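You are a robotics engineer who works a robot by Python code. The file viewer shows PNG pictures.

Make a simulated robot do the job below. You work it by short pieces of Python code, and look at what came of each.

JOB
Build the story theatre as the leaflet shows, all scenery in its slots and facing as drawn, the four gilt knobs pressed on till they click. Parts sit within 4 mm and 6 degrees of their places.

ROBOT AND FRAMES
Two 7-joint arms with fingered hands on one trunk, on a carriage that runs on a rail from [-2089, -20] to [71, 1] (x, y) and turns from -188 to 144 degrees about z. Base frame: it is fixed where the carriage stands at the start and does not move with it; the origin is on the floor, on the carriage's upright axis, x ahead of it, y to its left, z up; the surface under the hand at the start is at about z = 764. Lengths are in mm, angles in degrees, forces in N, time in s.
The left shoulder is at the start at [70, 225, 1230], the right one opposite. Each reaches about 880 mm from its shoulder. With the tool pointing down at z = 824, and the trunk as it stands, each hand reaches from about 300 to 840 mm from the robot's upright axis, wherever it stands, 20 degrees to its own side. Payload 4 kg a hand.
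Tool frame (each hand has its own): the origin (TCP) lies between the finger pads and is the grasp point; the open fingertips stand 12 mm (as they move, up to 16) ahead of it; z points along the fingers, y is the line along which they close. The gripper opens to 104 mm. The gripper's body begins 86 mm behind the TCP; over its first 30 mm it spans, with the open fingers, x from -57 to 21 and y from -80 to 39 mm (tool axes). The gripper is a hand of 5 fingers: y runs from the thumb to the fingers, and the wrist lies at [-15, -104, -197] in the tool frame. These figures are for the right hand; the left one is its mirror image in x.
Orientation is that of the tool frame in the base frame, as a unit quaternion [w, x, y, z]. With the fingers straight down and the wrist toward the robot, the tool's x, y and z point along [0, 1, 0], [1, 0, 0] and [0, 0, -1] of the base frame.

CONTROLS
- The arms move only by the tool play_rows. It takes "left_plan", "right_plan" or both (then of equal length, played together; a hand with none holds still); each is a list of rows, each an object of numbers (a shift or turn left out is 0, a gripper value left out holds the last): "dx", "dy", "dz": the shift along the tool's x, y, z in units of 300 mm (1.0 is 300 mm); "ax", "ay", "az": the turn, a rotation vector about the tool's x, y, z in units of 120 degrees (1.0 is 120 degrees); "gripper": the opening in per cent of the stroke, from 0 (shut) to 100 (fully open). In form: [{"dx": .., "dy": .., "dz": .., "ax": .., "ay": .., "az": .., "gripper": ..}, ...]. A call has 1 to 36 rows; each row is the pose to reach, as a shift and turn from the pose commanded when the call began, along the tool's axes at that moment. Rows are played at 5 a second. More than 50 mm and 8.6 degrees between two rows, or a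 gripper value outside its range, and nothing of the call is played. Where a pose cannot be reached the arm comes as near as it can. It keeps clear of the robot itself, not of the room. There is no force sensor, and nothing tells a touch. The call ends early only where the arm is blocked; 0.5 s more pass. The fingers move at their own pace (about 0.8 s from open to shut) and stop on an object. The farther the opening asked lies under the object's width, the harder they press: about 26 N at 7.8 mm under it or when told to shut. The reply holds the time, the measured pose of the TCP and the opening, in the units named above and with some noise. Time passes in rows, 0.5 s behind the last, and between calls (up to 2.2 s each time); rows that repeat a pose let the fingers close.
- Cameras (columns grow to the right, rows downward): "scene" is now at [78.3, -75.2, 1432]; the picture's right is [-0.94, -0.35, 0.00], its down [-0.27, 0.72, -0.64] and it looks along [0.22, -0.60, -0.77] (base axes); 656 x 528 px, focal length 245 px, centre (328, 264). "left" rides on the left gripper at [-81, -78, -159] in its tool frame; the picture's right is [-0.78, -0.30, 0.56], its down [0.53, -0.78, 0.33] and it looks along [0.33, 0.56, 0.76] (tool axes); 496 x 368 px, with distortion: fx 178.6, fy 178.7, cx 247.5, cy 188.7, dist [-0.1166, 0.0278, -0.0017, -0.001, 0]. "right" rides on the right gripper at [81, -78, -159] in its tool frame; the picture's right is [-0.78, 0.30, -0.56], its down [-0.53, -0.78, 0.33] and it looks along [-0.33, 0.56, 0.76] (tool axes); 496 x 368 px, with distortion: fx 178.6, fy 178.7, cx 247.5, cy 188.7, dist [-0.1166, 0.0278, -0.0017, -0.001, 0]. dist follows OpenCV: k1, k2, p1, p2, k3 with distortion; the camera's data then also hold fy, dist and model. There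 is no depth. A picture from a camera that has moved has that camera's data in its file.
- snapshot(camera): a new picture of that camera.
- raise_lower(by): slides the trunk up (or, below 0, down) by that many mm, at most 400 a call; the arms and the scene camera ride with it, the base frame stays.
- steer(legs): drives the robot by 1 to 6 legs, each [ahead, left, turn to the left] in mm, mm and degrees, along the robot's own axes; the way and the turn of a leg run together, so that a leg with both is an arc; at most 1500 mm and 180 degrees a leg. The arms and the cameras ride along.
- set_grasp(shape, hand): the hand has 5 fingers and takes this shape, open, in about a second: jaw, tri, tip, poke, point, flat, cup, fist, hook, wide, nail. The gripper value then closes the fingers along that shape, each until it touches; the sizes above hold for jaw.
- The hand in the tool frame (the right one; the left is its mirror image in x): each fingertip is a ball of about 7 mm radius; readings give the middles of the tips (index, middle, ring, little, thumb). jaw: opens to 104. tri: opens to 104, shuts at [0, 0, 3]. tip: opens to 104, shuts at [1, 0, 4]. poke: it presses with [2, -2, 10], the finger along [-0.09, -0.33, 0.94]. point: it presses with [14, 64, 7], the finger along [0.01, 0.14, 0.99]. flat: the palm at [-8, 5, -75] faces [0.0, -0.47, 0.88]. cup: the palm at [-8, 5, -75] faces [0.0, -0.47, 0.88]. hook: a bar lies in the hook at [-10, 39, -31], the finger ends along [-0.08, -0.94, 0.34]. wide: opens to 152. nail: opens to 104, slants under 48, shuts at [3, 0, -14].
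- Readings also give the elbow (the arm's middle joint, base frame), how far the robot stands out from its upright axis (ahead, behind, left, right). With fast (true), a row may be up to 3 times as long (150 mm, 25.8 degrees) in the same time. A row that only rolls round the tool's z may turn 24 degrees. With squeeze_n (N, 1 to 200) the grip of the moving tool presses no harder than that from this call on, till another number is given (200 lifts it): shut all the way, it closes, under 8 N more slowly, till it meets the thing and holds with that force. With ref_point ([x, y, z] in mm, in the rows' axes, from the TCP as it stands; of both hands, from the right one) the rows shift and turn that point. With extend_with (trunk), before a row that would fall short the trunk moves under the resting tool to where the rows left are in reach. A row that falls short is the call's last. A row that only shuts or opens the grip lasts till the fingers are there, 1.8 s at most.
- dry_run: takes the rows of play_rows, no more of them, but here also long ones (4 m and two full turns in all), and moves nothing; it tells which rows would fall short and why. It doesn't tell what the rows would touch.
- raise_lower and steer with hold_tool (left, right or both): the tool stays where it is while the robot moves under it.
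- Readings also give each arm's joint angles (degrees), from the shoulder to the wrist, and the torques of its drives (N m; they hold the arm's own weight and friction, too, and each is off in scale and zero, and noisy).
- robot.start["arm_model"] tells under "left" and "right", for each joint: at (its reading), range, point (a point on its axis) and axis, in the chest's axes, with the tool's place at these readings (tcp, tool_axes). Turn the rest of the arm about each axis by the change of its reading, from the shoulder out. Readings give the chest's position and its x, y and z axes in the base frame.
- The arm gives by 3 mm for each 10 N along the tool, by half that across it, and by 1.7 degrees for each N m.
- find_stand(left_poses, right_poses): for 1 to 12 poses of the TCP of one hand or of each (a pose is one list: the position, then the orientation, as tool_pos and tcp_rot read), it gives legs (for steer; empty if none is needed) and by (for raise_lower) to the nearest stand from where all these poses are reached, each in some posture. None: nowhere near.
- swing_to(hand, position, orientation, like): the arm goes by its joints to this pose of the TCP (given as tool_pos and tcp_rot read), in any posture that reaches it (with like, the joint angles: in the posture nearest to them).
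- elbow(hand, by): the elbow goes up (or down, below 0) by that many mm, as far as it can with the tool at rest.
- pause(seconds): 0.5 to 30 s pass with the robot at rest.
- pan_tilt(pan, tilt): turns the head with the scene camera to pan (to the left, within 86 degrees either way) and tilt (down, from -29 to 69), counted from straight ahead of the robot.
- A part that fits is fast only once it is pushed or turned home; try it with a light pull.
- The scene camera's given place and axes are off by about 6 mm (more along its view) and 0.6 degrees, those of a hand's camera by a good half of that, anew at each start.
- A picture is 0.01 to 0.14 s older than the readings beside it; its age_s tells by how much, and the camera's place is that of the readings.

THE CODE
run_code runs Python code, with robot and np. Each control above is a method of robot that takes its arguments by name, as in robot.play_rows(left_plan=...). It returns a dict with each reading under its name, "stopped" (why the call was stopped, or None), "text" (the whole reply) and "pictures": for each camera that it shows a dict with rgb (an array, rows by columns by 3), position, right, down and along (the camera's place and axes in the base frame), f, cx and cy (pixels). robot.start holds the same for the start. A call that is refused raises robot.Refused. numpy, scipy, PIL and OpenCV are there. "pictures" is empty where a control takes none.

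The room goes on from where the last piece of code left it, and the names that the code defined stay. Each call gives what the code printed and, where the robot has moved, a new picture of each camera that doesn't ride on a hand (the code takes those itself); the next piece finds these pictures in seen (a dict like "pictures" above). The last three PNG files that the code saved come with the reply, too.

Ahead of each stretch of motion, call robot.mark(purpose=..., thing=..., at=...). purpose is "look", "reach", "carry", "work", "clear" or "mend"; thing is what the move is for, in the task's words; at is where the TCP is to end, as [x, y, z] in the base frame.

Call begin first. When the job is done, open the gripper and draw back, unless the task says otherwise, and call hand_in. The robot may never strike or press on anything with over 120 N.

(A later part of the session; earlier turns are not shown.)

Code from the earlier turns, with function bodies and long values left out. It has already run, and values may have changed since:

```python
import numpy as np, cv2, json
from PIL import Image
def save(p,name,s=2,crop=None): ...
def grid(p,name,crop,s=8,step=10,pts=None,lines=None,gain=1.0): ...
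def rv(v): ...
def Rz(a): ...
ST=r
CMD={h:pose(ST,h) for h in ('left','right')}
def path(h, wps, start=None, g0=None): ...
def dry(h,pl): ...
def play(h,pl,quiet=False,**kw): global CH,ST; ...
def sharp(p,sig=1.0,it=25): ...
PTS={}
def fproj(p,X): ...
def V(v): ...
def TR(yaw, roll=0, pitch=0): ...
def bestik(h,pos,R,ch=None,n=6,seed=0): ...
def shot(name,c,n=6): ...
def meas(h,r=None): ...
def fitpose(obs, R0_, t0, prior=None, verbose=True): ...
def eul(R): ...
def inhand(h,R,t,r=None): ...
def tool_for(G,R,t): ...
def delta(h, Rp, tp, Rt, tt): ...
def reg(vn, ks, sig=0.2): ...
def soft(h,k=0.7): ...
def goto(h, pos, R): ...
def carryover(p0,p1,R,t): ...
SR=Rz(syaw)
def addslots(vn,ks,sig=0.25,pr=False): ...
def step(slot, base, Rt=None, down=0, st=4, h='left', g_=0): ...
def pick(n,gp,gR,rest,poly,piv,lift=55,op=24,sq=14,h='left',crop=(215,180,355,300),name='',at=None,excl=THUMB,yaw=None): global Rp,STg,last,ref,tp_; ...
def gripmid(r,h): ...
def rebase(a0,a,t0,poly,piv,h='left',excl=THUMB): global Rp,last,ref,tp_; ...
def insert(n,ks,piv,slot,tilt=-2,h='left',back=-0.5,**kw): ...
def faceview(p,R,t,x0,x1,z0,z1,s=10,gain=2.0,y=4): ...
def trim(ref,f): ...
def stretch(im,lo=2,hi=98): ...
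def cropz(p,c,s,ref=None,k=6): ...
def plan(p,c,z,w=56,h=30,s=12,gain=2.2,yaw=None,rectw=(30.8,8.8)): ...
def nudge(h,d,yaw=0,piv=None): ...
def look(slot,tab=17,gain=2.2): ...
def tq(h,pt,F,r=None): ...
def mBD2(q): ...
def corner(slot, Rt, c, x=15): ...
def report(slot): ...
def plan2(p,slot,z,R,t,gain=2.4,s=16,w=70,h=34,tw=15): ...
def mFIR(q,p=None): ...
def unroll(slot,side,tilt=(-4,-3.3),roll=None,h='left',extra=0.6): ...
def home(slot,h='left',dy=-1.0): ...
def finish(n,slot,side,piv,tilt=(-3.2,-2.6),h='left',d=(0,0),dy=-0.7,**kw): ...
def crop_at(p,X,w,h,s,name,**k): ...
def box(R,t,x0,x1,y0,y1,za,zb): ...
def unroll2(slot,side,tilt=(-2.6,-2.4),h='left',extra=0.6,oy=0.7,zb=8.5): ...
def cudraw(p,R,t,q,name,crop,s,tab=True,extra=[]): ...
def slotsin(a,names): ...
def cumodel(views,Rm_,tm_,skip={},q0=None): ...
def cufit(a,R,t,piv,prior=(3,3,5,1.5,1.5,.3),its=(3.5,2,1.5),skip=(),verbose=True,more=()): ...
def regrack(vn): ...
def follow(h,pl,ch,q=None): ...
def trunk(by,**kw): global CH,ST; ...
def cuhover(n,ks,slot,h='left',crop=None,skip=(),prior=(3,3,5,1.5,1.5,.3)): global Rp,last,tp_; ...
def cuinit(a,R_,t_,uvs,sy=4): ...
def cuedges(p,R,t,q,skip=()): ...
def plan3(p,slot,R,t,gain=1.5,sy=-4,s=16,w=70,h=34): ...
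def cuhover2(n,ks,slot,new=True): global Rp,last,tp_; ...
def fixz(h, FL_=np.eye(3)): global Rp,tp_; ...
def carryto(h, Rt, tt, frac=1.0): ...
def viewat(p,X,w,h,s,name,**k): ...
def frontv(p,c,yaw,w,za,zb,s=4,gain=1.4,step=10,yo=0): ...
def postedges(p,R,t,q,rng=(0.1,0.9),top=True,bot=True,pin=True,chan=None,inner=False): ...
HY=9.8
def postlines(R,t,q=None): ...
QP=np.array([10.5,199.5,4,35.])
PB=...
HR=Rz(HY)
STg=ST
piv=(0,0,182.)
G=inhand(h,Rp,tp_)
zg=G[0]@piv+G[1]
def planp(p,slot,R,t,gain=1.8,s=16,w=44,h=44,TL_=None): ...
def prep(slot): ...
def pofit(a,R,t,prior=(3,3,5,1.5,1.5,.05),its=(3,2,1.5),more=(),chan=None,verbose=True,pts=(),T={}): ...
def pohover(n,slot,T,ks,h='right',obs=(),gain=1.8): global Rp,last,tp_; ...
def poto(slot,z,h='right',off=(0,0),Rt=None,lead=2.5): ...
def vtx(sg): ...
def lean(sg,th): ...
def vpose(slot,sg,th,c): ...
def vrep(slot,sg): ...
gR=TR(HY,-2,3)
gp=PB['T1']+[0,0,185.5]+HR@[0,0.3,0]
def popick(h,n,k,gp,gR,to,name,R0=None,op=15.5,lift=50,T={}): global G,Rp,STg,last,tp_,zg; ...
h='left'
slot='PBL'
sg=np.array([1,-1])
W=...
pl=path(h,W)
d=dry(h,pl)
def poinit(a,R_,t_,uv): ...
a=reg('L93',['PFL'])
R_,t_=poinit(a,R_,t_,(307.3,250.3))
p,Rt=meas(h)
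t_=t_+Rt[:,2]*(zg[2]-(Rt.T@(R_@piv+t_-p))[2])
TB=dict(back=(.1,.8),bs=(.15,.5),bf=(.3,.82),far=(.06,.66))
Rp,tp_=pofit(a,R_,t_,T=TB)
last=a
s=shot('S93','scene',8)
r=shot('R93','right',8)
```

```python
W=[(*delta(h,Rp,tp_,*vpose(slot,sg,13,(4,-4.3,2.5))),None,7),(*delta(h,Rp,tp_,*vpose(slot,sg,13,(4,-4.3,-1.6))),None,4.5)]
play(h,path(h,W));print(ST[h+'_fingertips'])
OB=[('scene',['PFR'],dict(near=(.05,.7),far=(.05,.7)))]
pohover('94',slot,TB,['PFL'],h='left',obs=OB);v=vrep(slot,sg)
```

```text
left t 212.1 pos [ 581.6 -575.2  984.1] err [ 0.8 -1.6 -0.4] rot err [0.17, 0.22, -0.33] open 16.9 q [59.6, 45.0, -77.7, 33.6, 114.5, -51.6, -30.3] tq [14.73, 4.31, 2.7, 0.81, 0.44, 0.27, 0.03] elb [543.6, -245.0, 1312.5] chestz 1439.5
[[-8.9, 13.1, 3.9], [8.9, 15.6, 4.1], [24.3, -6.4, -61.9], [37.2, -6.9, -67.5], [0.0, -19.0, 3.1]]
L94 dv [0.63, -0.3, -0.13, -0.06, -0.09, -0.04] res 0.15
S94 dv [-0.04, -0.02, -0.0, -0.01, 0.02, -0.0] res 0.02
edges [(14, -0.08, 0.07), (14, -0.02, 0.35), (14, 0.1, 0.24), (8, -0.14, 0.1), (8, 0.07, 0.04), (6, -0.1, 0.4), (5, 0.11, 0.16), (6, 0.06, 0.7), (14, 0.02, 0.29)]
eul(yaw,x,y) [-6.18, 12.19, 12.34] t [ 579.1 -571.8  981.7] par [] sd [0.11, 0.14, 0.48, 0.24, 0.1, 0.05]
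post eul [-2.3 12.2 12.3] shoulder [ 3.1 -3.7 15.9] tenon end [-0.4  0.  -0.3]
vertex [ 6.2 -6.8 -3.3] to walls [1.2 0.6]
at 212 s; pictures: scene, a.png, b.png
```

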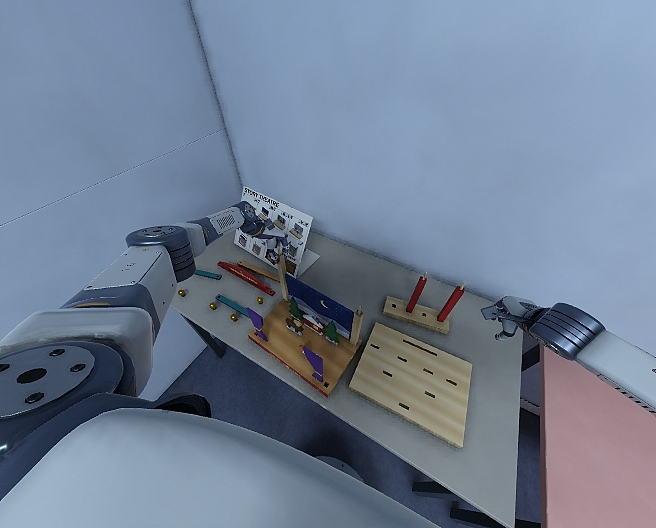

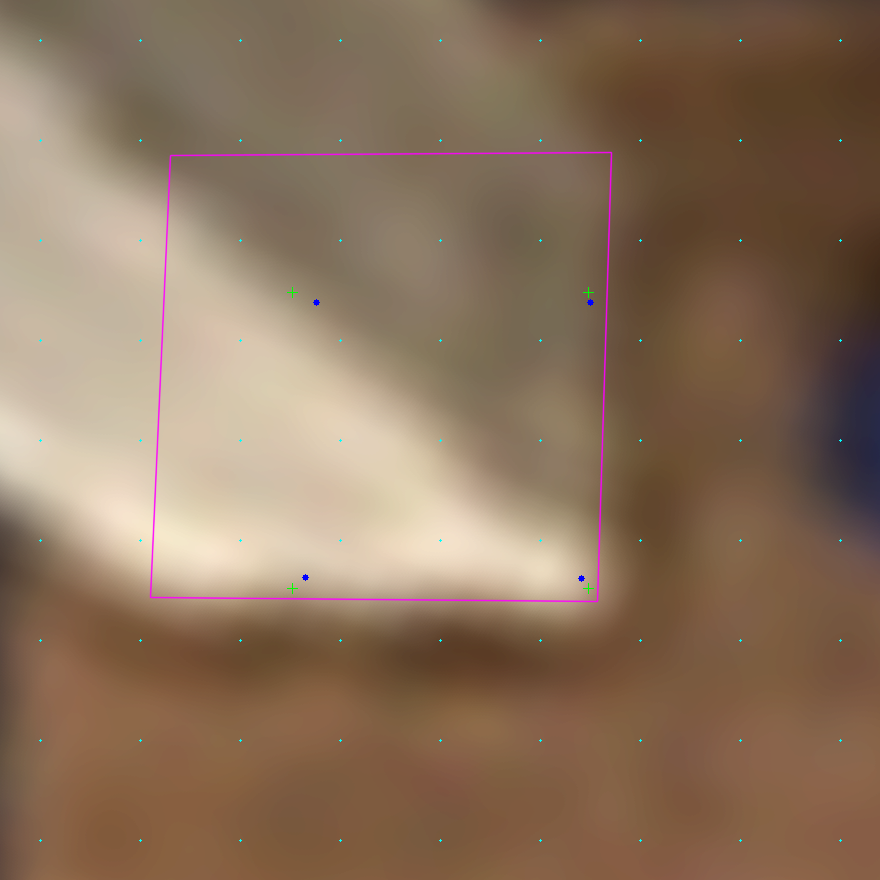

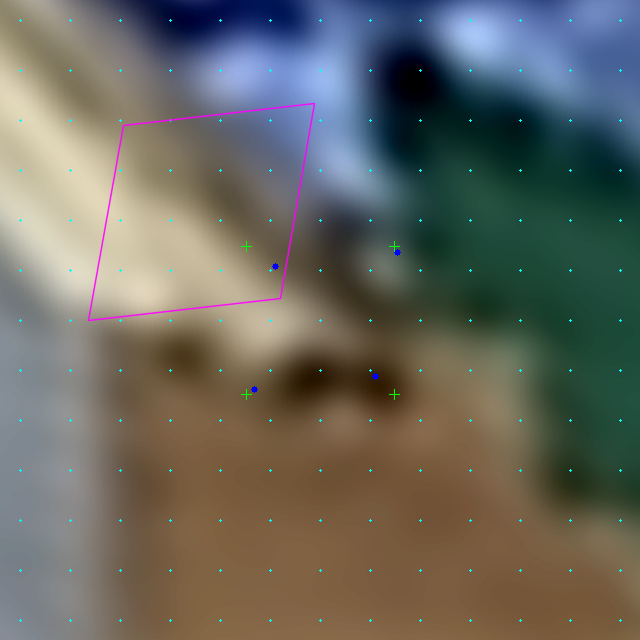

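```python
def standup(h,slot,sg,v,pre=3.0):
    c=lambda e,z:(v[0]+sg[0]*e,v[1]+sg[1]*e,z)
    W=[(*delta(h,Rp,tp_,*vpose(slot,sg,12,c(pre,-3.2))),None,20),(*delta(h,Rp,tp_,*vpose(slot,sg,9,c(pre+0.7,-3.8))),None,20),(*delta(h,Rp,tp_,*vpose(slot,sg,6,c(pre+1.3,-5))),None,20),(*delta(h,Rp,tp_,*vpose(slot,sg,3,c(pre+1.8,-7.5))),None,20)]
    play(h,path(h,W));print(ST[h+'_fingertips'])
standup(h,slot,sg,v)
TB=dict(back=(.8,.86),bs=None,bf=(.3,.82),far=(.06,.66))
pohover('95',slot,TB,['PFL'],h='left',obs=OB);v=vrep(slot,sg)
```

```text
left t 213.4 pos [ 558.5 -545.3  986.4] err [ 2.2 -1.7 -1. ] rot err [-0.25, 0.38, 0.01] open 16.9 q [59.7, 61.2, -90.3, 68.9, 97.7, -25.4, -5.0] tq [11.34, 4.3, 4.97, 0.21, 0.16, 0.54, -0.05] elb [597.9, -175.1, 1350.2] chestz 1439.5
[[-8.9, 13.1, 3.9], [8.1, 15.3, 4.6], [24.3, -6.4, -61.9], [35.9, -7.4, -67.6], [0.0, -19.0, 3.1]]
L95 dv [0.41, -0.1, 0.02, -0.01, -0.06, -0.02] res 0.09
S95 dv [-0.04, -0.02, -0.0, -0.01, 0.01, -0.0] res 0.02
edges [(14, -0.01, 0.04), (14, -0.03, 0.18), (14, 0.08, 0.17), (8, -0.01, 0.01), (6, -0.12, 0.26), (6, 0.42, 0.77), (14, -0.02, 0.06), (14, 0.02, 0.16)]
eul(yaw,x,y) [-4.58, 4.21, 5.36] t [ 558.  -542.9  982.8] par [] sd [0.08, 0.17, 0.47, 0.16, 0.14, 0.05]
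post eul [-0.8  4.2  5.4] shoulder [ 0.6 -1.8 10.1] tenon end [-1.  -0.5 -6.8]
vertex [ 5.9 -7.6 -8. ] to walls [ 1.5 -0.2]
at 213 s; pictures: scene, a.png, b.png
```

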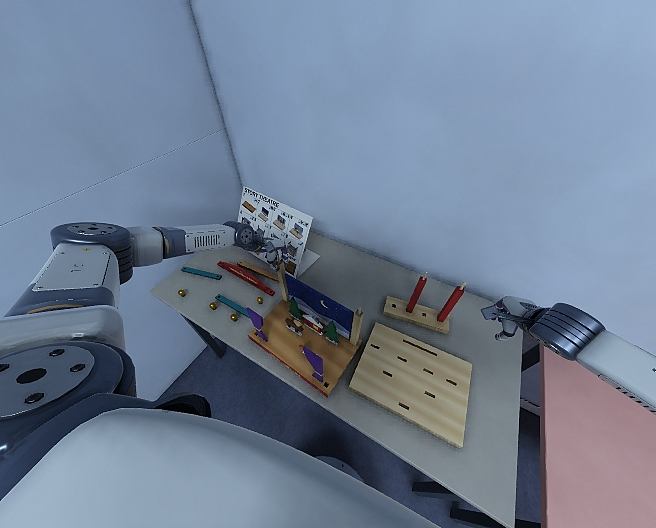

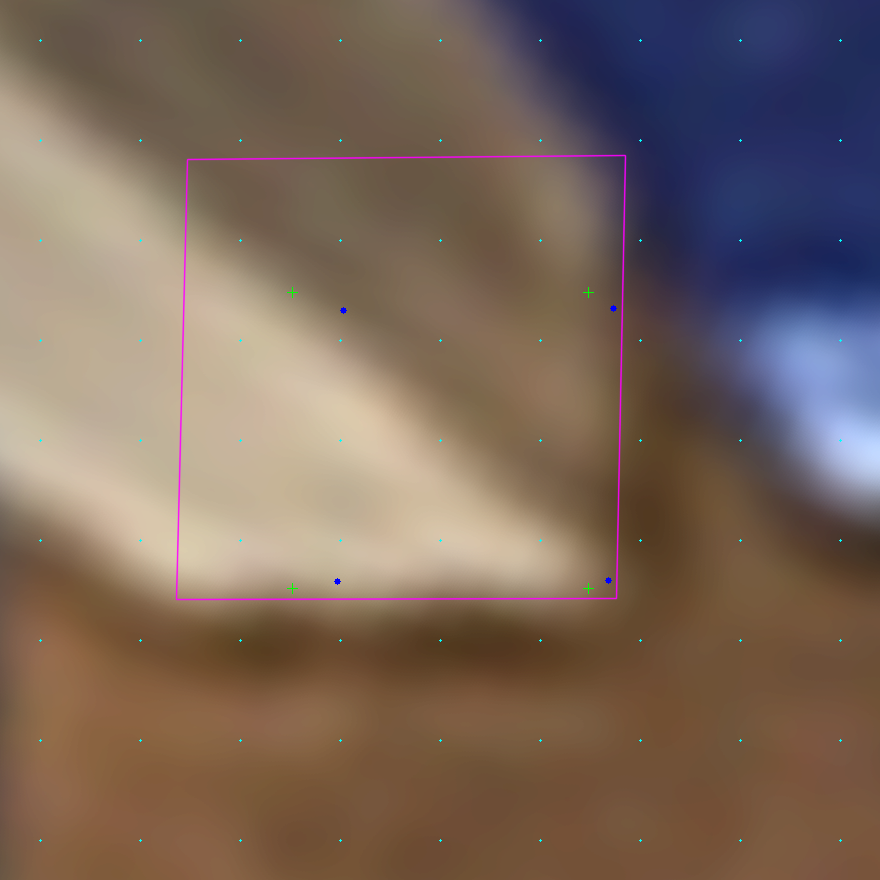

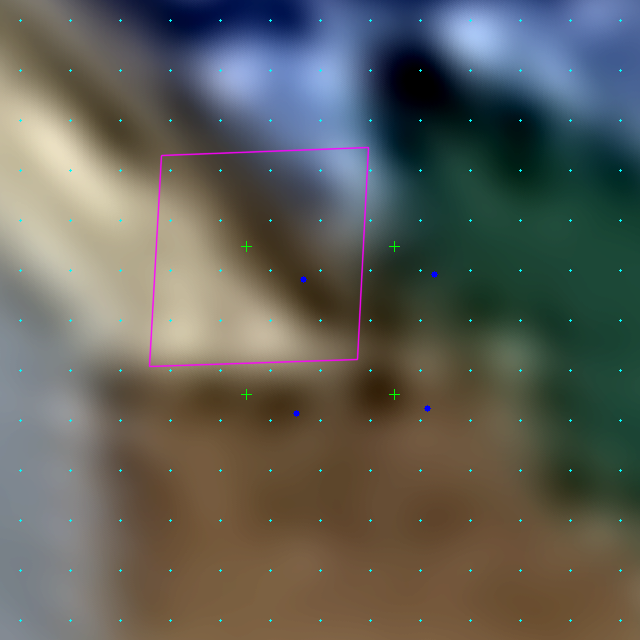

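```python
def pohome(h,slot,sg):
    W=[(*carryto(h,lean(sg,1.5),PTS[slot]+[0,0,8],0.7),None,10),(*carryto(h,SR,PTS[slot]+[0,0,3.5],0.65),None,8),(*carryto(h,SR,PTS[slot]+[0,0,-3.8],0.65),None,4)]
    play(h,path(h,W));print(ST[h+'_fingertips'])
pohome(h,slot,sg)
pohover('96',slot,TB,['PFL'],h='left',obs=OB)
```

```text
left t 215.2 pos [ 540.8 -530.1  975.6] err [ 1.1 -3.1  0.7] rot err [0.06, 0.58, -0.4] open 17.8 q [59.8, 63.5, -95.0, 77.3, 75.9, -18.9, 16.6] tq [9.71, 3.75, 3.84, 0.74, -0.01, 0.32, -0.08] elb [605.4, -167.8, 1353.5] chestz 1439.5
[[-8.9, 13.1, 3.9], [9.5, 14.7, 4.0], [24.3, -6.4, -61.9], [35.9, -7.4, -67.6], [0.2, -18.2, 3.1]]
Traceback (most recent call last):
  File "code138", line 4, in pohover
    nm=h[0].upper()+n;shot(nm,h,8);a=reg(nm,ks);mo=[];ims=[]
                                     ~~~^^^^^^^
  File "code27", line 15, in reg
    s=least_squares(lambda d:np.r_[((fproj(cor(p,c,dv=d),X)-U)/sig).ravel(),d/DVS],np.zeros(6),loss='soft_l1',f_scale=2)
  File "code27", line 15, in <lambda>
    s=least_squares(lambda d:np.r_[((fproj(cor(p,c,dv=d),X)-U)/sig).ravel(),d/DVS],np.zeros(6),loss='soft_l1',f_scale=2)
                                     ~~~~~^^^^^^^^^^^^^^^^^
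  File "code13", line 14, in fproj
    c=(X-p['position'])@np.array([p['right'],p['down'],p['along']]).T;x=c[:,0]/c[:,2];y=c[:,1]/c[:,2]
       ~^~~~~~~~~~~~~~
ValueError: operands could not be broadcast together with shapes (0,) (3,)
at 215 s; pictures: scene
```

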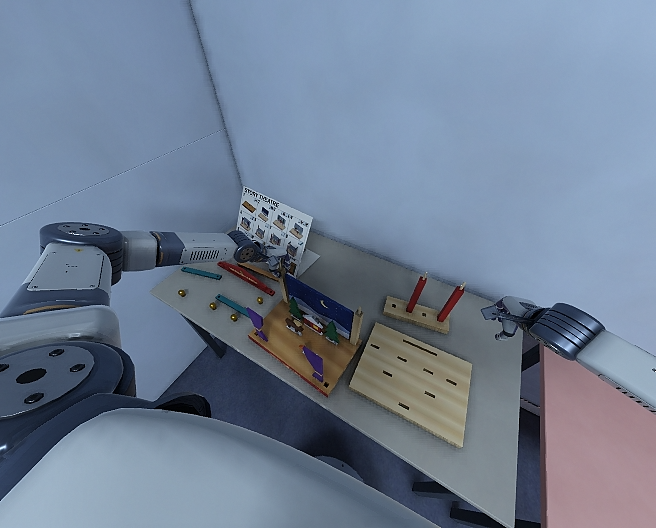

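```python
a=V('L96');R_,t_=carryover(last,a,Rp,tp_);p,Rt=meas(h);t_=t_+Rt[:,2]*(zg[2]-(Rt.T@(R_@piv+t_-p))[2])
R_,t_=poinit(a,R_,t_,fproj(a,(PTS[slot]+SR@[-QP[0],QP[0],0])[None])[0])
Rp,tp_=pofit(a,R_,t_,T=TB);last=a;prep(slot);s=shot('S96','scene',8)
Image.fromarray(np.hstack([planp(sharp(a),slot,Rp,tp_,s=10,w=64,h=64,gain=1.8),planp(s,slot,Rp,tp_,s=10,w=64,h=64,gain=1.8)])).save('a.png')
for yaw in(HY,HY-90):
    print('T2 left',yaw,[int(bestik('left',PB['T2']+[0,0,z],TR(yaw,r_,3))[0]) for z in(185,250) for r_ in(-10,0,10)])
print('T4 right',[int(bestik('right',PB['T4']+[0,0,z],TR(HY,r_,3))[0]) for z in(185,250) for r_ in(-4,10)])
for hh,sl,sx in(('left','PFL',1),('right','PFR',-1)):
  for sy in(1,-1):
    for yaw in(0,-90,90):
        out=[]
        for th in(13,0):
            Rt,tt=vpose(sl,np.array([sx,sy]),th,(0,0,0));out.append(int(bestik(hh,tt+Rt@[0,0,185],Rt@TR(yaw,-2,3))[0]))
        print(hh,sl,'sy',sy,'yaw',yaw,out)
```

```text
edges [(8, 0.36, 0.51), (14, -0.06, 0.1), (14, 0.05, 0.31), (8, 0.01, 0.17), (6, -0.28, 0.42), (5, 0.43, 0.21)]
eul(yaw,x,y) [-1.76, 0.19, 0.33] t [ 542.2 -528.5  971.9] par [] sd [0.08, 0.19, 0.58, 0.32, 0.13, 0.05]
post eul [2.1 0.2 0.3] shoulder [-0.3 -1.5 -2.1] tenon end [ -0.4  -1.5 -19.1]
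T2 left 9.8 [8, -9, -22, 18, 12, -4]
T2 left -80.2 [-94, -72, -52, -80, -55, -32]
T4 right [35, 37, 40, 43]
left PFL sy 1 yaw 0 [34, 37]
left PFL sy 1 yaw -90 [35, 38]
left PFL sy 1 yaw 90 [30, 26]
left PFL sy -1 yaw 0 [61, 35]
left PFL sy -1 yaw -90 [-13, 40]
left PFL sy -1 yaw 90 [19, 26]
right PFR sy 1 yaw 0 [24, 12]
right PFR sy 1 yaw -90 [-32, -54]
right PFR sy 1 yaw 90 [28, 37]
right PFR sy -1 yaw 0 [24, 11]
right PFR sy -1 yaw -90 [-7, -59]
right PFR sy -1 yaw 90 [47, 36]
at 215 s; pictures: a.png
```

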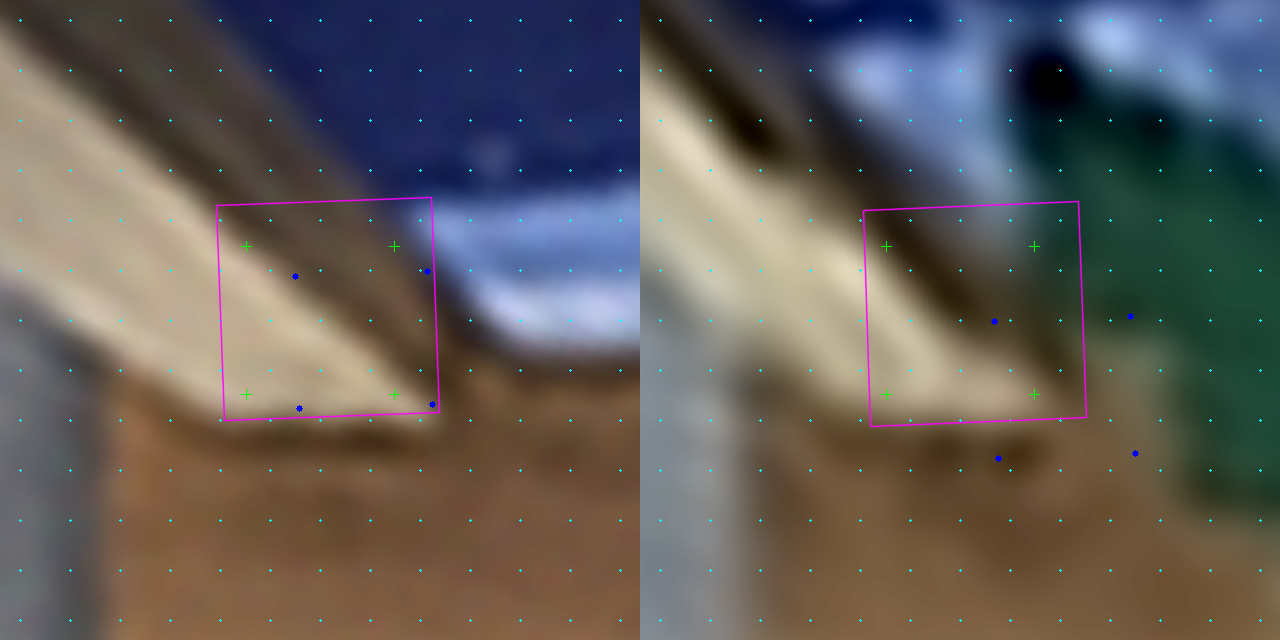

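```python
h='left';p,R=CMD[h];p=p+[0,0,2]
pl1=path(h,[(p,R,33),(p+[0,0,68],R,33,23)])
gR=TR(HY,-15,3);gp=PB['T2']+[0,0,185.5]+HR@[0,0.3,0];hv=gp+[0,0,66]
pl2=path(h,[((440,-590,1075),TR(4,-8,3),36,45),((150,-715,1070),gR,36,46),(hv+[6,3,12],gR,36,35),(hv,gR,36,20)],start=pl1[-1][:2],g0=33)
d=dry(h,pl1+pl2+[(gp,gR,30)]);print(len(pl2),d)
if 'every row' in d:
    robot.mark(purpose="clear",thing="plain post",at=[float(x) for x in pl1[-1][0]])
    play(h,pl1,quiet=True)
    robot.mark(purpose="reach",thing="red post",at=[float(x) for x in gp])
    play(h,pl2);a=shot('L97',h,8);print(ST['left_fingertips'])
    grid(sharp(a),'a.png',(205,150,385,300),6,gain=1.5,lines=[l for k in('T2','T4') for l in postlines(HR,PB[k])])
```

```text
13 every row is in reach
left fingertips at the last pose, as now bent (base frame): [[87.0, -756.0, 975.0], [104.0, -754.0, 970.0], [132.0, -725.0, 1028.0], [144.0, -722.0, 1030.0], [90.0, -723.0, 971.0]]
left t 220.2 pos [  93.4 -741.6 1042.1] err [-1.1 -1.5  2.6] rot err [-0.17, 0.11, -0.36] open 36.0 q [66.7, 0.7, -85.3, 42.0, 41.2, -40.8, 68.0] tq [17.54, -1.86, 3.31, 1.94, -0.49, 0.47, -0.03] elb [311.7, -362.5, 1303.7] chestz 1439.7
[[-8.4, 25.4, 4.1], [7.6, 25.5, 3.7], [25.0, -6.5, -55.2], [36.2, -7.9, -62.2], [0.5, -25.5, 3.2]]
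at 220 s; pictures: scene, a.png
```

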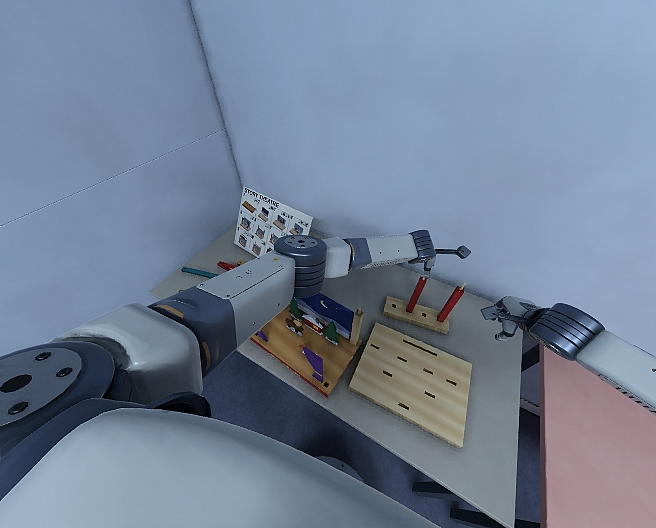

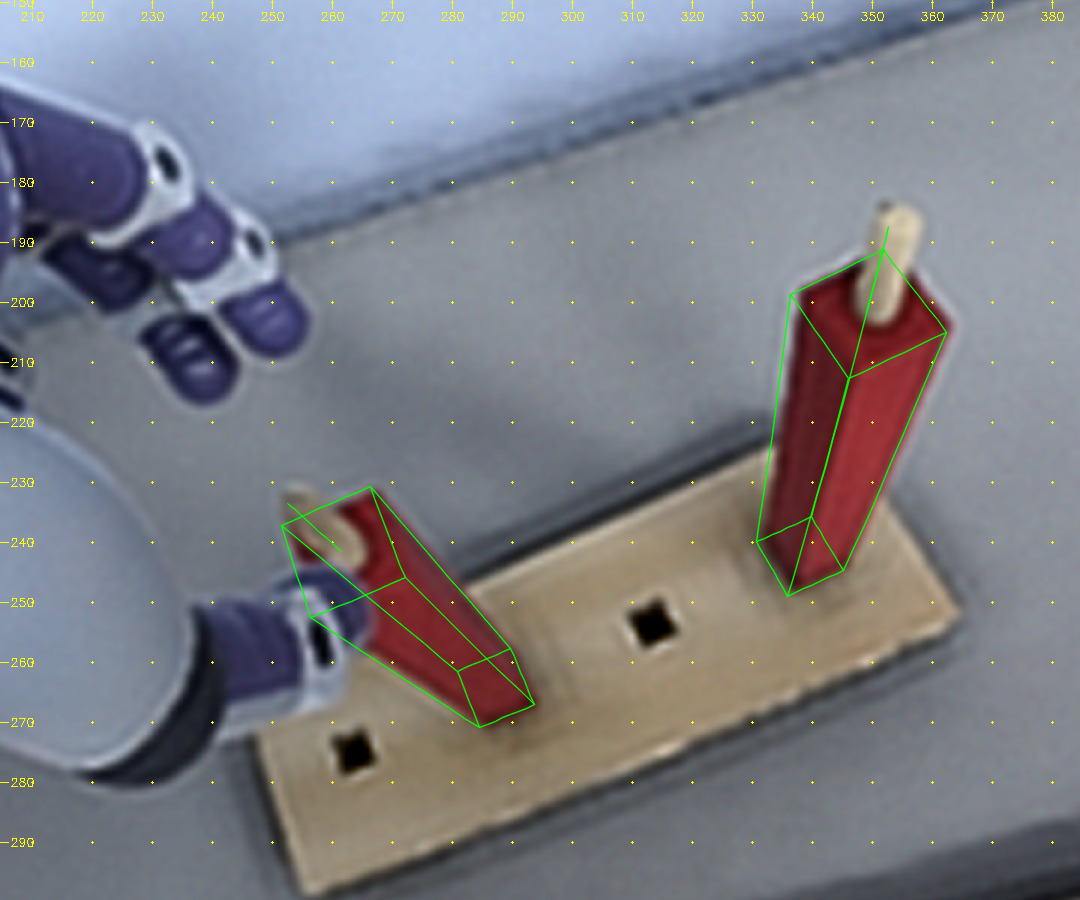

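```python
gp=PB['T2']+[0,0,185.5]+HR@[0.8,0.3,0]
popick('left','98','T2',gp,gR,'PFL','red post',T=dict(far=(.06,.6),bs=(.2,.8),bf=(.2,.8)))
```

```text
left t 221.2 pos [  97.2 -737.9  994.2] err [0.7 0.6 1.3] rot err [-0.25, 0.28, -0.03] open 34.7 q [62.8, -3.2, -84.9, 32.4, 40.2, -34.5, 66.0] tq [16.76, -2.42, 2.17, 2.69, -0.59, 0.53, 0.04] elb [288.4, -350.4, 1285.9] chestz 1439.7
left t 222.1 pos [  93.2 -740.7  973.5] err [-1.4 -0.2  1.3] rot err [0.05, 0.16, -0.02] open 30.4 q [61.6, -9.5, -83.6, 19.8, 43.8, -29.4, 58.9] tq [16.72, -2.43, 0.96, 2.59, -0.47, 0.46, 0.0] elb [251.7, -344.1, 1284.5] chestz 1439.7
left t 223.5 pos [  93.6 -740.7  973.2] err [-1.  -0.2  1. ] rot err [-0.04, 0.04, 0.11] open 18.8 q [61.6, -9.4, -83.6, 19.8, 43.7, -29.4, 59.0] tq [16.94, -3.1, 1.75, 2.54, -0.34, 0.56, 0.01] elb [251.7, -344.1, 1284.5] chestz 1439.7
[[-8.8, 14.8, 4.1], [7.8, 15.0, 3.7], [24.1, -7.4, -61.2], [35.8, -8.5, -66.6], [-0.6, -17.1, 2.7]]
grip [ 1.8 -0.3  2.8]
left t 225.0 pos [  94.3 -741.4 1024.4] err [-0.3 -0.9  2.2] rot err [0.05, 0.04, -0.13] open 19.5 q [65.8, -1.0, -86.3, 38.1, 42.0, -38.7, 67.0] tq [17.56, -2.34, 3.28, 2.21, -0.45, 0.53, -0.04] elb [300.9, -359.1, 1298.9] chestz 1439.6
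[[-8.8, 14.8, 4.1], [9.6, 14.7, 2.5], [24.2, -4.6, -66.2], [36.5, -4.9, -70.4], [0.0, -18.4, 3.0]]
edges [(14, 0.14, 0.09), (11, 0.09, 0.58), (14, -0.32, 0.09), (8, -0.15, 0.09), (8, 0.46, 0.47), (4, 0.06, 0.45), (5, 0.14, 0.18)]
eul(yaw,x,y) [11.72, -1.42, 0.43] t [  95.6 -740.4 1020.8] par [] sd [0.08, 0.1, 0.58, 0.19, 0.12, 0.05]
[ 1.9 -1.4  0.4] [ 0.5 -4.7 50.9]
at 225 s; pictures: scene, a.png
```

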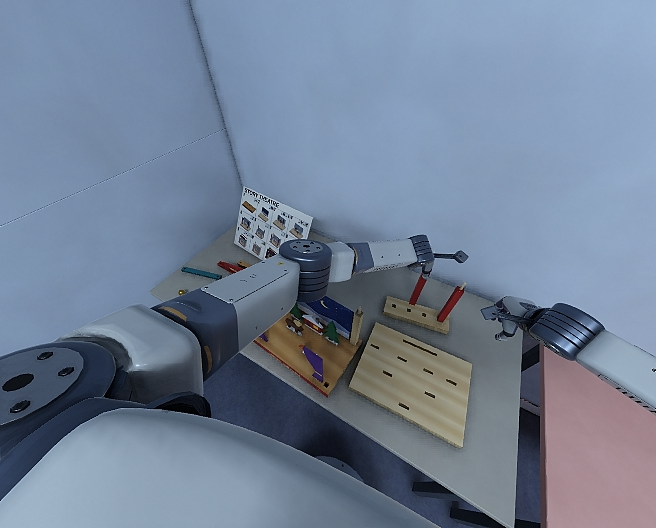

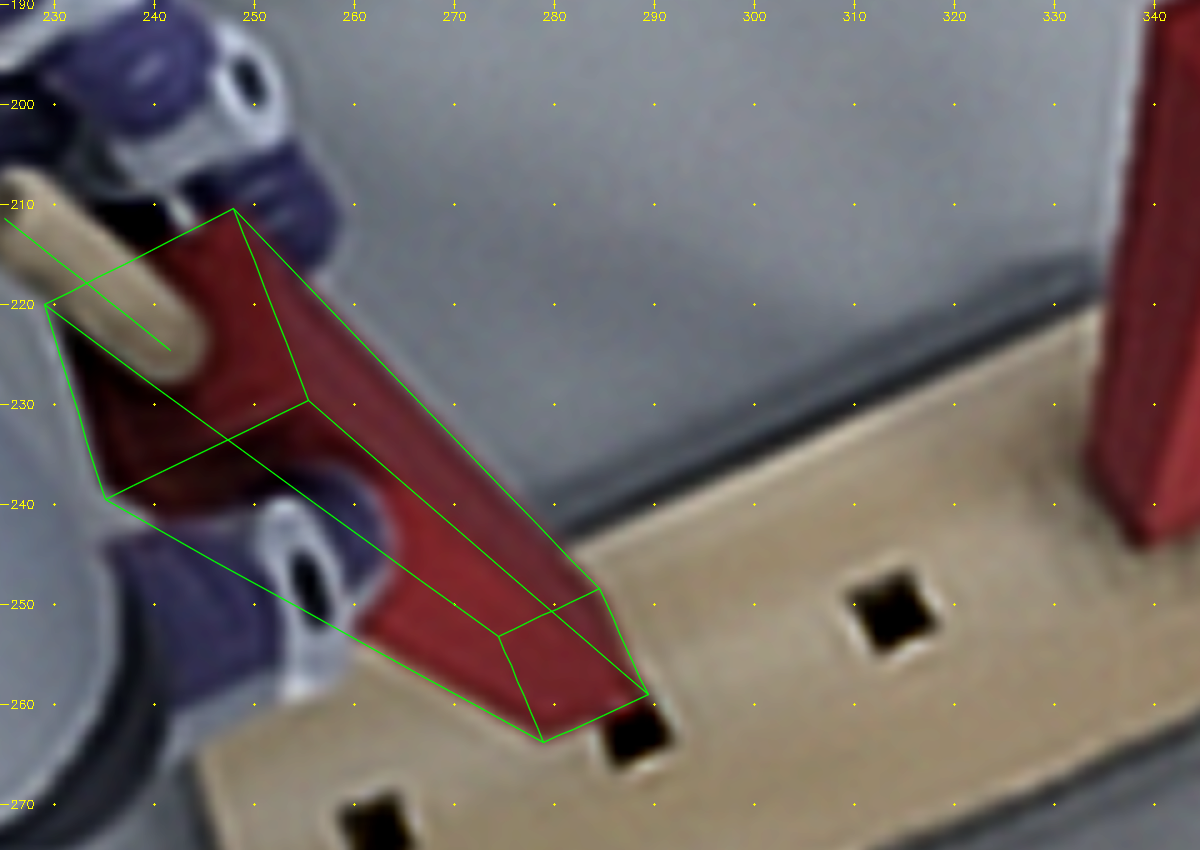

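```python
h='left';slot='PFL';sg=np.array([1,-1]);soft(h)
W=[(*tool_for(G,Rz(7),(200,-705,845)),None,40),(*tool_for(G,Rz(0),(500,-618,848)),None,46),(*tool_for(G,Rz(-3)@rv([2,2,0]),(590,-570,848)),None,44),(*tool_for(G,SR@rv([7,7,0]),(597,-450,846)),None,44),
   (*tool_for(G,*vpose(slot,sg,12,(14,-25,20))),None,40),(*tool_for(G,*vpose(slot,sg,14,(3,-3,13))),None,20),(*tool_for(G,*vpose(slot,sg,14,(2,-1,7))),None,8)]
pl=path(h,W);d=dry(h,pl);print(len(pl),d)
if 'every row' in d:
    play(h,pl);print(ST[h+'_fingertips'])
    a=shot('L99',h,8);save(a,'c.png',2.4);R_,t_=carryover(last,a,Rp,tp_)
    grid(sharp(a),'a.png',(215,195,335,285),10,gain=1.7,lines=postlines(R_,t_)+box(SR,PTS[slot],-7.4,7.4,-7.4,7.4,0,0)[:1],step=10)
```

```text
20 every row is in reach
left fingertips at the last pose, as now bent (base frame): [[581.0, -410.0, 990.0], [598.0, -411.0, 982.0], [646.0, -409.0, 1037.0], [659.0, -410.0, 1036.0], [594.0, -379.0, 993.0]]
left t 230.4 pos [ 594.  -396.4  991.3] err [ 1.2  0.6 -1.8] rot err [0.06, 0.22, 0.16] open 17.2 q [37.1, 73.5, -69.7, 66.7, 134.7, -48.1, -38.2] tq [7.48, 8.5, 4.32, 0.15, 0.69, -0.03, 0.01] elb [621.3, -90.8, 1352.3] chestz 1440.0
[[-8.8, 14.8, 4.1], [9.4, 14.6, 3.6], [25.3, -7.9, -58.0], [35.9, -8.0, -63.9], [0.3, -19.4, 2.6]]
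at 230 s; pictures: scene, c.png, a.png
```

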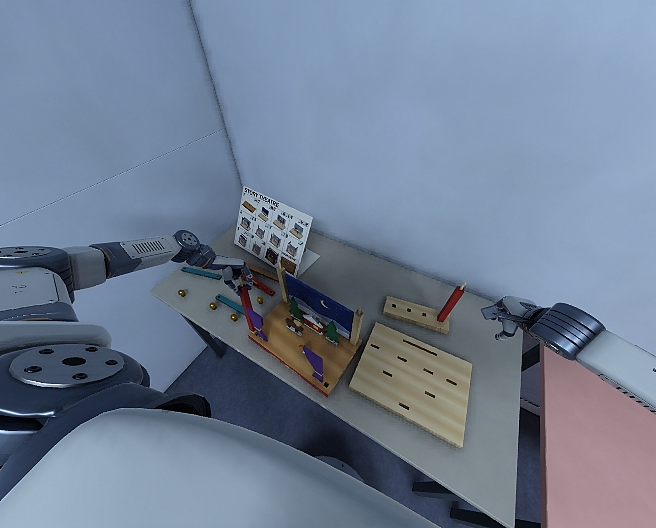

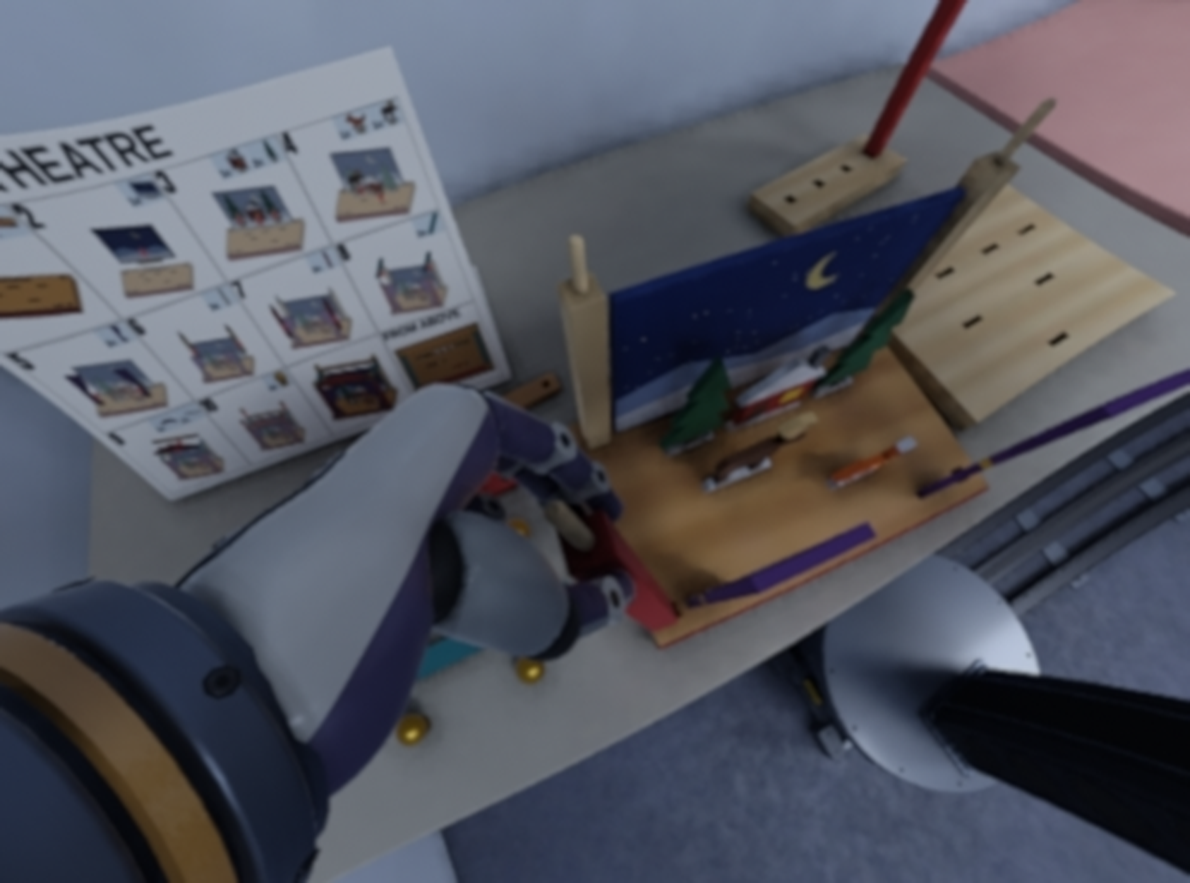

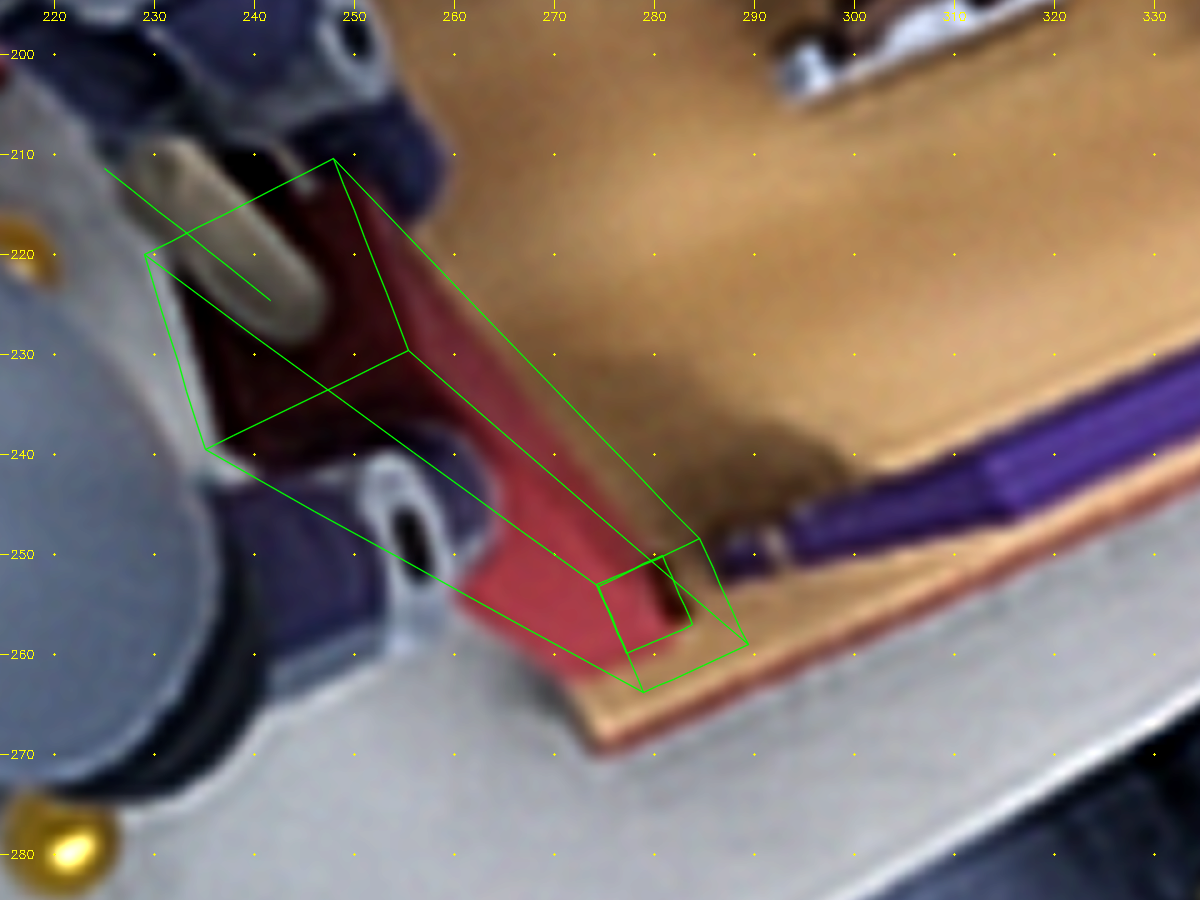

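```python
a=V('L99');s=shot('S99','scene',8);s=reg('S99',['PFR'])
R_,t_=carryover(last,a,Rp,tp_);R_,t_=poinit(a,R_,t_,(282.7,259.2))
p,Rt=meas(h);t_=t_+Rt[:,2]*(zg[2]-(Rt.T@(R_@piv+t_-p))[2])
TB=dict(back=(.08,.8),near=(.3,.7),far=(.06,.45),bs=(.15,.5),bf=(.2,.8),tb=(.1,.5))
Rp,tp_=pofit(a,R_,t_,T=TB);last=a;prep(slot);vrep(slot,sg);G=inhand(h,Rp,tp_);print(G[0]@piv+G[1],zg)
Image.fromarray(np.hstack([planp(sharp(a),slot,Rp,tp_,s=10,w=64,h=64,gain=1.8),planp(s,slot,Rp,tp_,s=10,w=64,h=64,gain=1.8)])).save('b.png')
grid(sharp(a),'a.png',(215,195,305,275),12,gain=1.9,lines=postlines(Rp,tp_),step=10)
viewat(s,PTS[slot]+[20,-20,100],50,70,14,'c.png',gain=1.6,step=10,lines=postlines(Rp,tp_)+box(Rp,tp_,-7,7,-7,7,-17,-17)[:1])
```

```text
S99 dv [-0.04, -0.02, -0.0, -0.01, 0.01, -0.0] res 0.02
edges [(14, -0.03, 0.1), (14, 0.09, 0.46), (14, -0.34, 0.24), (8, -0.53, 0.06), (8, 0.17, 0.07), (6, 0.3, 0.39), (4, -0.23, 0.2)]
eul(yaw,x,y) [-5.01, 11.48, 10.37] t [ 593.2 -392.   988.4] par [] sd [0.11, 0.16, 0.51, 0.22, 0.14, 0.05]
post eul [-1.2 11.5 10.4] shoulder [10.5 -2.5 20.9] tenon end [7.5 0.9 4.5]
vertex [14.3 -5.8  1.9] to walls [-6.9  1.6]
[ 0.6 -3.6  3.9] [ 1.8 -0.3  2.8]
at 230 s; pictures: b.png, a.png, c.png
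```

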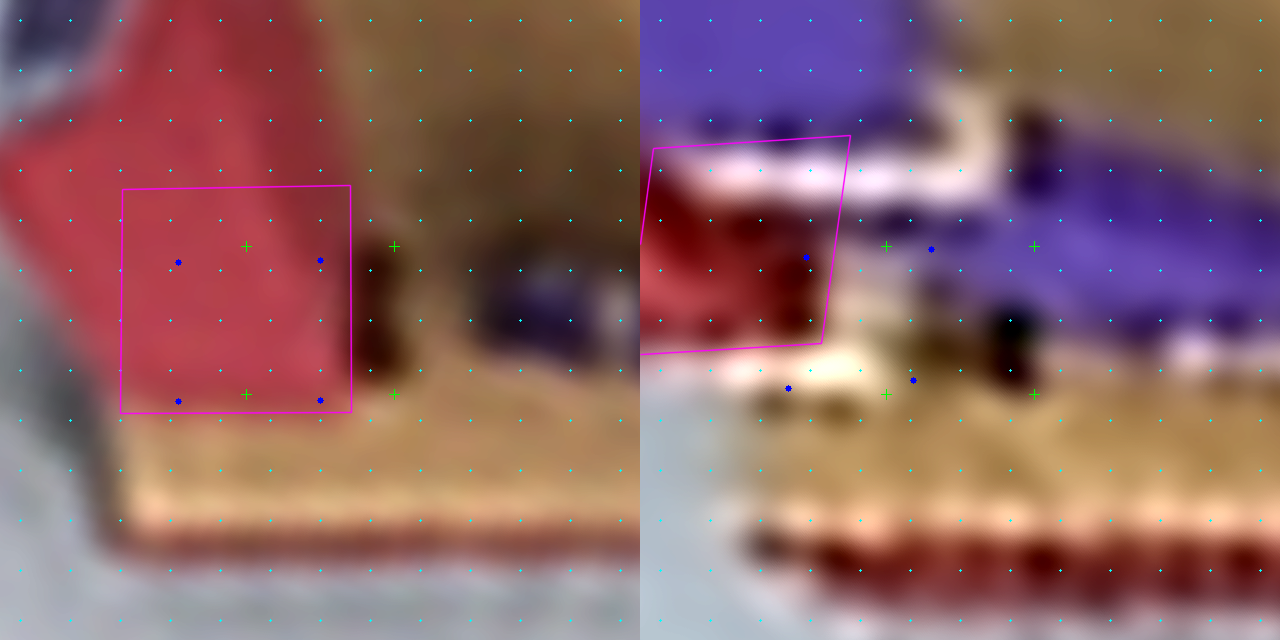

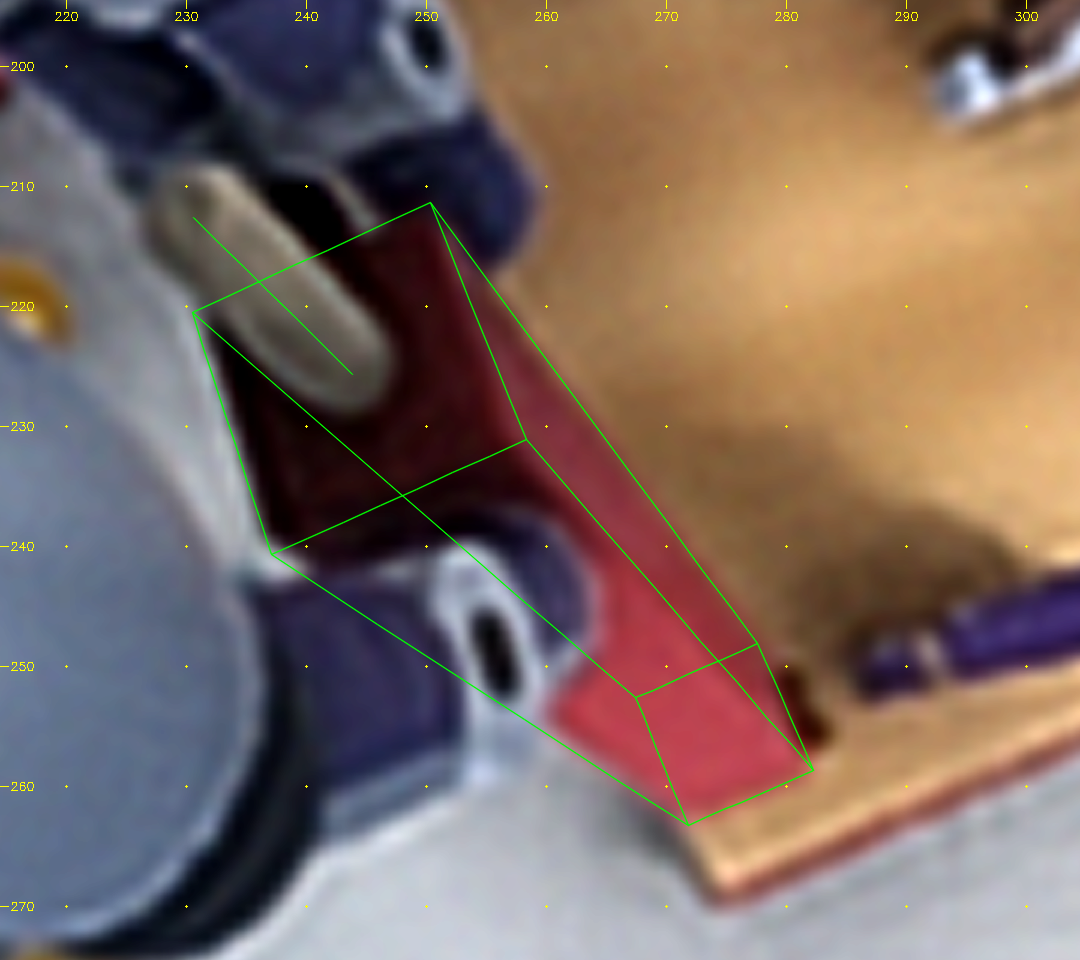

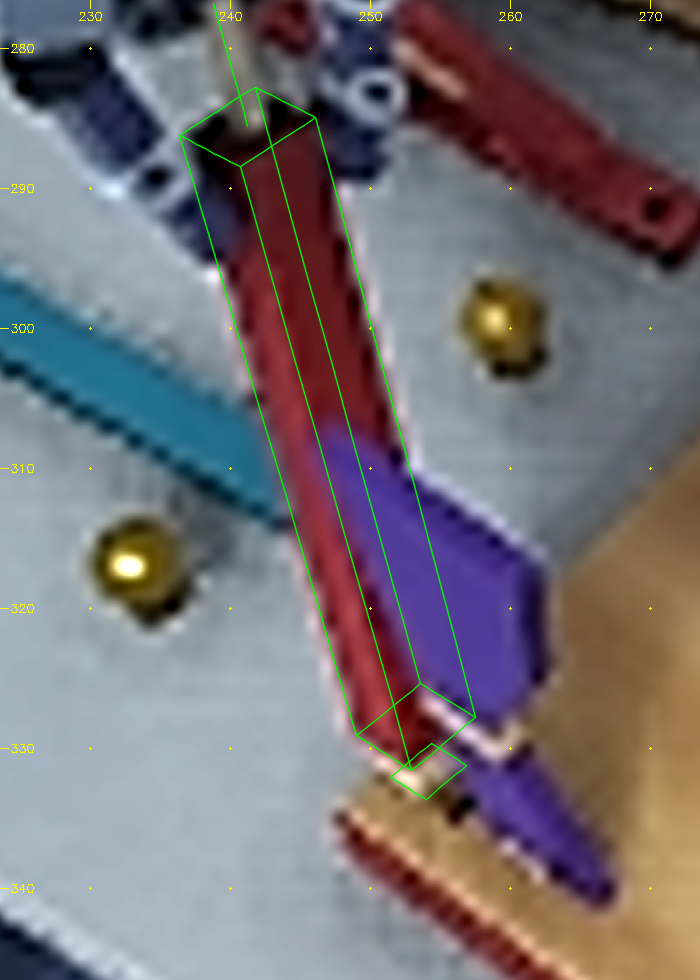

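```python
zg=G[0]@piv+G[1]
_reg=reg
def reg(vn,ks,sig=0.2):
    return _reg(vn,ks,sig) if ks else V(vn)
W=[(*delta(h,Rp,tp_,*vpose(slot,sg,13,(3.0,-4.6,3.0))),None,8),(*delta(h,Rp,tp_,*vpose(slot,sg,13,(3.0,-4.6,-1.3))),None,4.5)]
play(h,path(h,W));print(ST[h+'_fingertips'])
OB=[('scene',['PFR'],dict(far=(.03,.6),bf=(.2,.8),back=(.6,.85)))]
pohover('100',slot,TB,[],h='left',obs=OB);v=vrep(slot,sg)
```

```text
left t 231.3 pos [ 591.7 -400.7  986.4] err [ 0.8 -0.2 -0.9] rot err [-0.42, 0.16, -0.1] open 17.9 q [37.8, 70.5, -69.2, 61.7, 135.5, -52.3, -38.7] tq [8.0, 8.77, 3.98, 0.69, 0.66, 0.0, 0.01] elb [621.2, -101.0, 1338.8] chestz 1440.0
[[-8.8, 14.8, 4.1], [8.4, 14.7, 4.4], [25.0, -5.8, -60.8], [37.2, -6.7, -65.9], [0.3, -19.4, 2.6]]
S100 dv [-0.03, -0.03, 0.0, -0.01, 0.01, -0.0] res 0.02
edges [(14, -0.08, 0.08), (12, -0.05, 0.3), (11, -0.02, 0.67), (8, -0.33, 0.31), (8, 0.04, 0.06), (4, 0.09, 0.12), (3, -0.33, 0.16), (14, 0.13, 0.04), (14, -0.1, 0.19), (8, -0.03, 0.03)]
eul(yaw,x,y) [-4.88, 12.76, 12.53] t [ 592.  -397.5  982.8] par [] sd [0.11, 0.14, 0.48, 0.19, 0.13, 0.05]
post eul [-1.1 12.8 12.5] shoulder [ 3.  -4.4 17.4] tenon end [-0.6 -0.6  1.3]
vertex [ 6.1 -7.3 -1.8] to walls [1.3 0.1]
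at 231 s; pictures: scene, a.png, b.png
```

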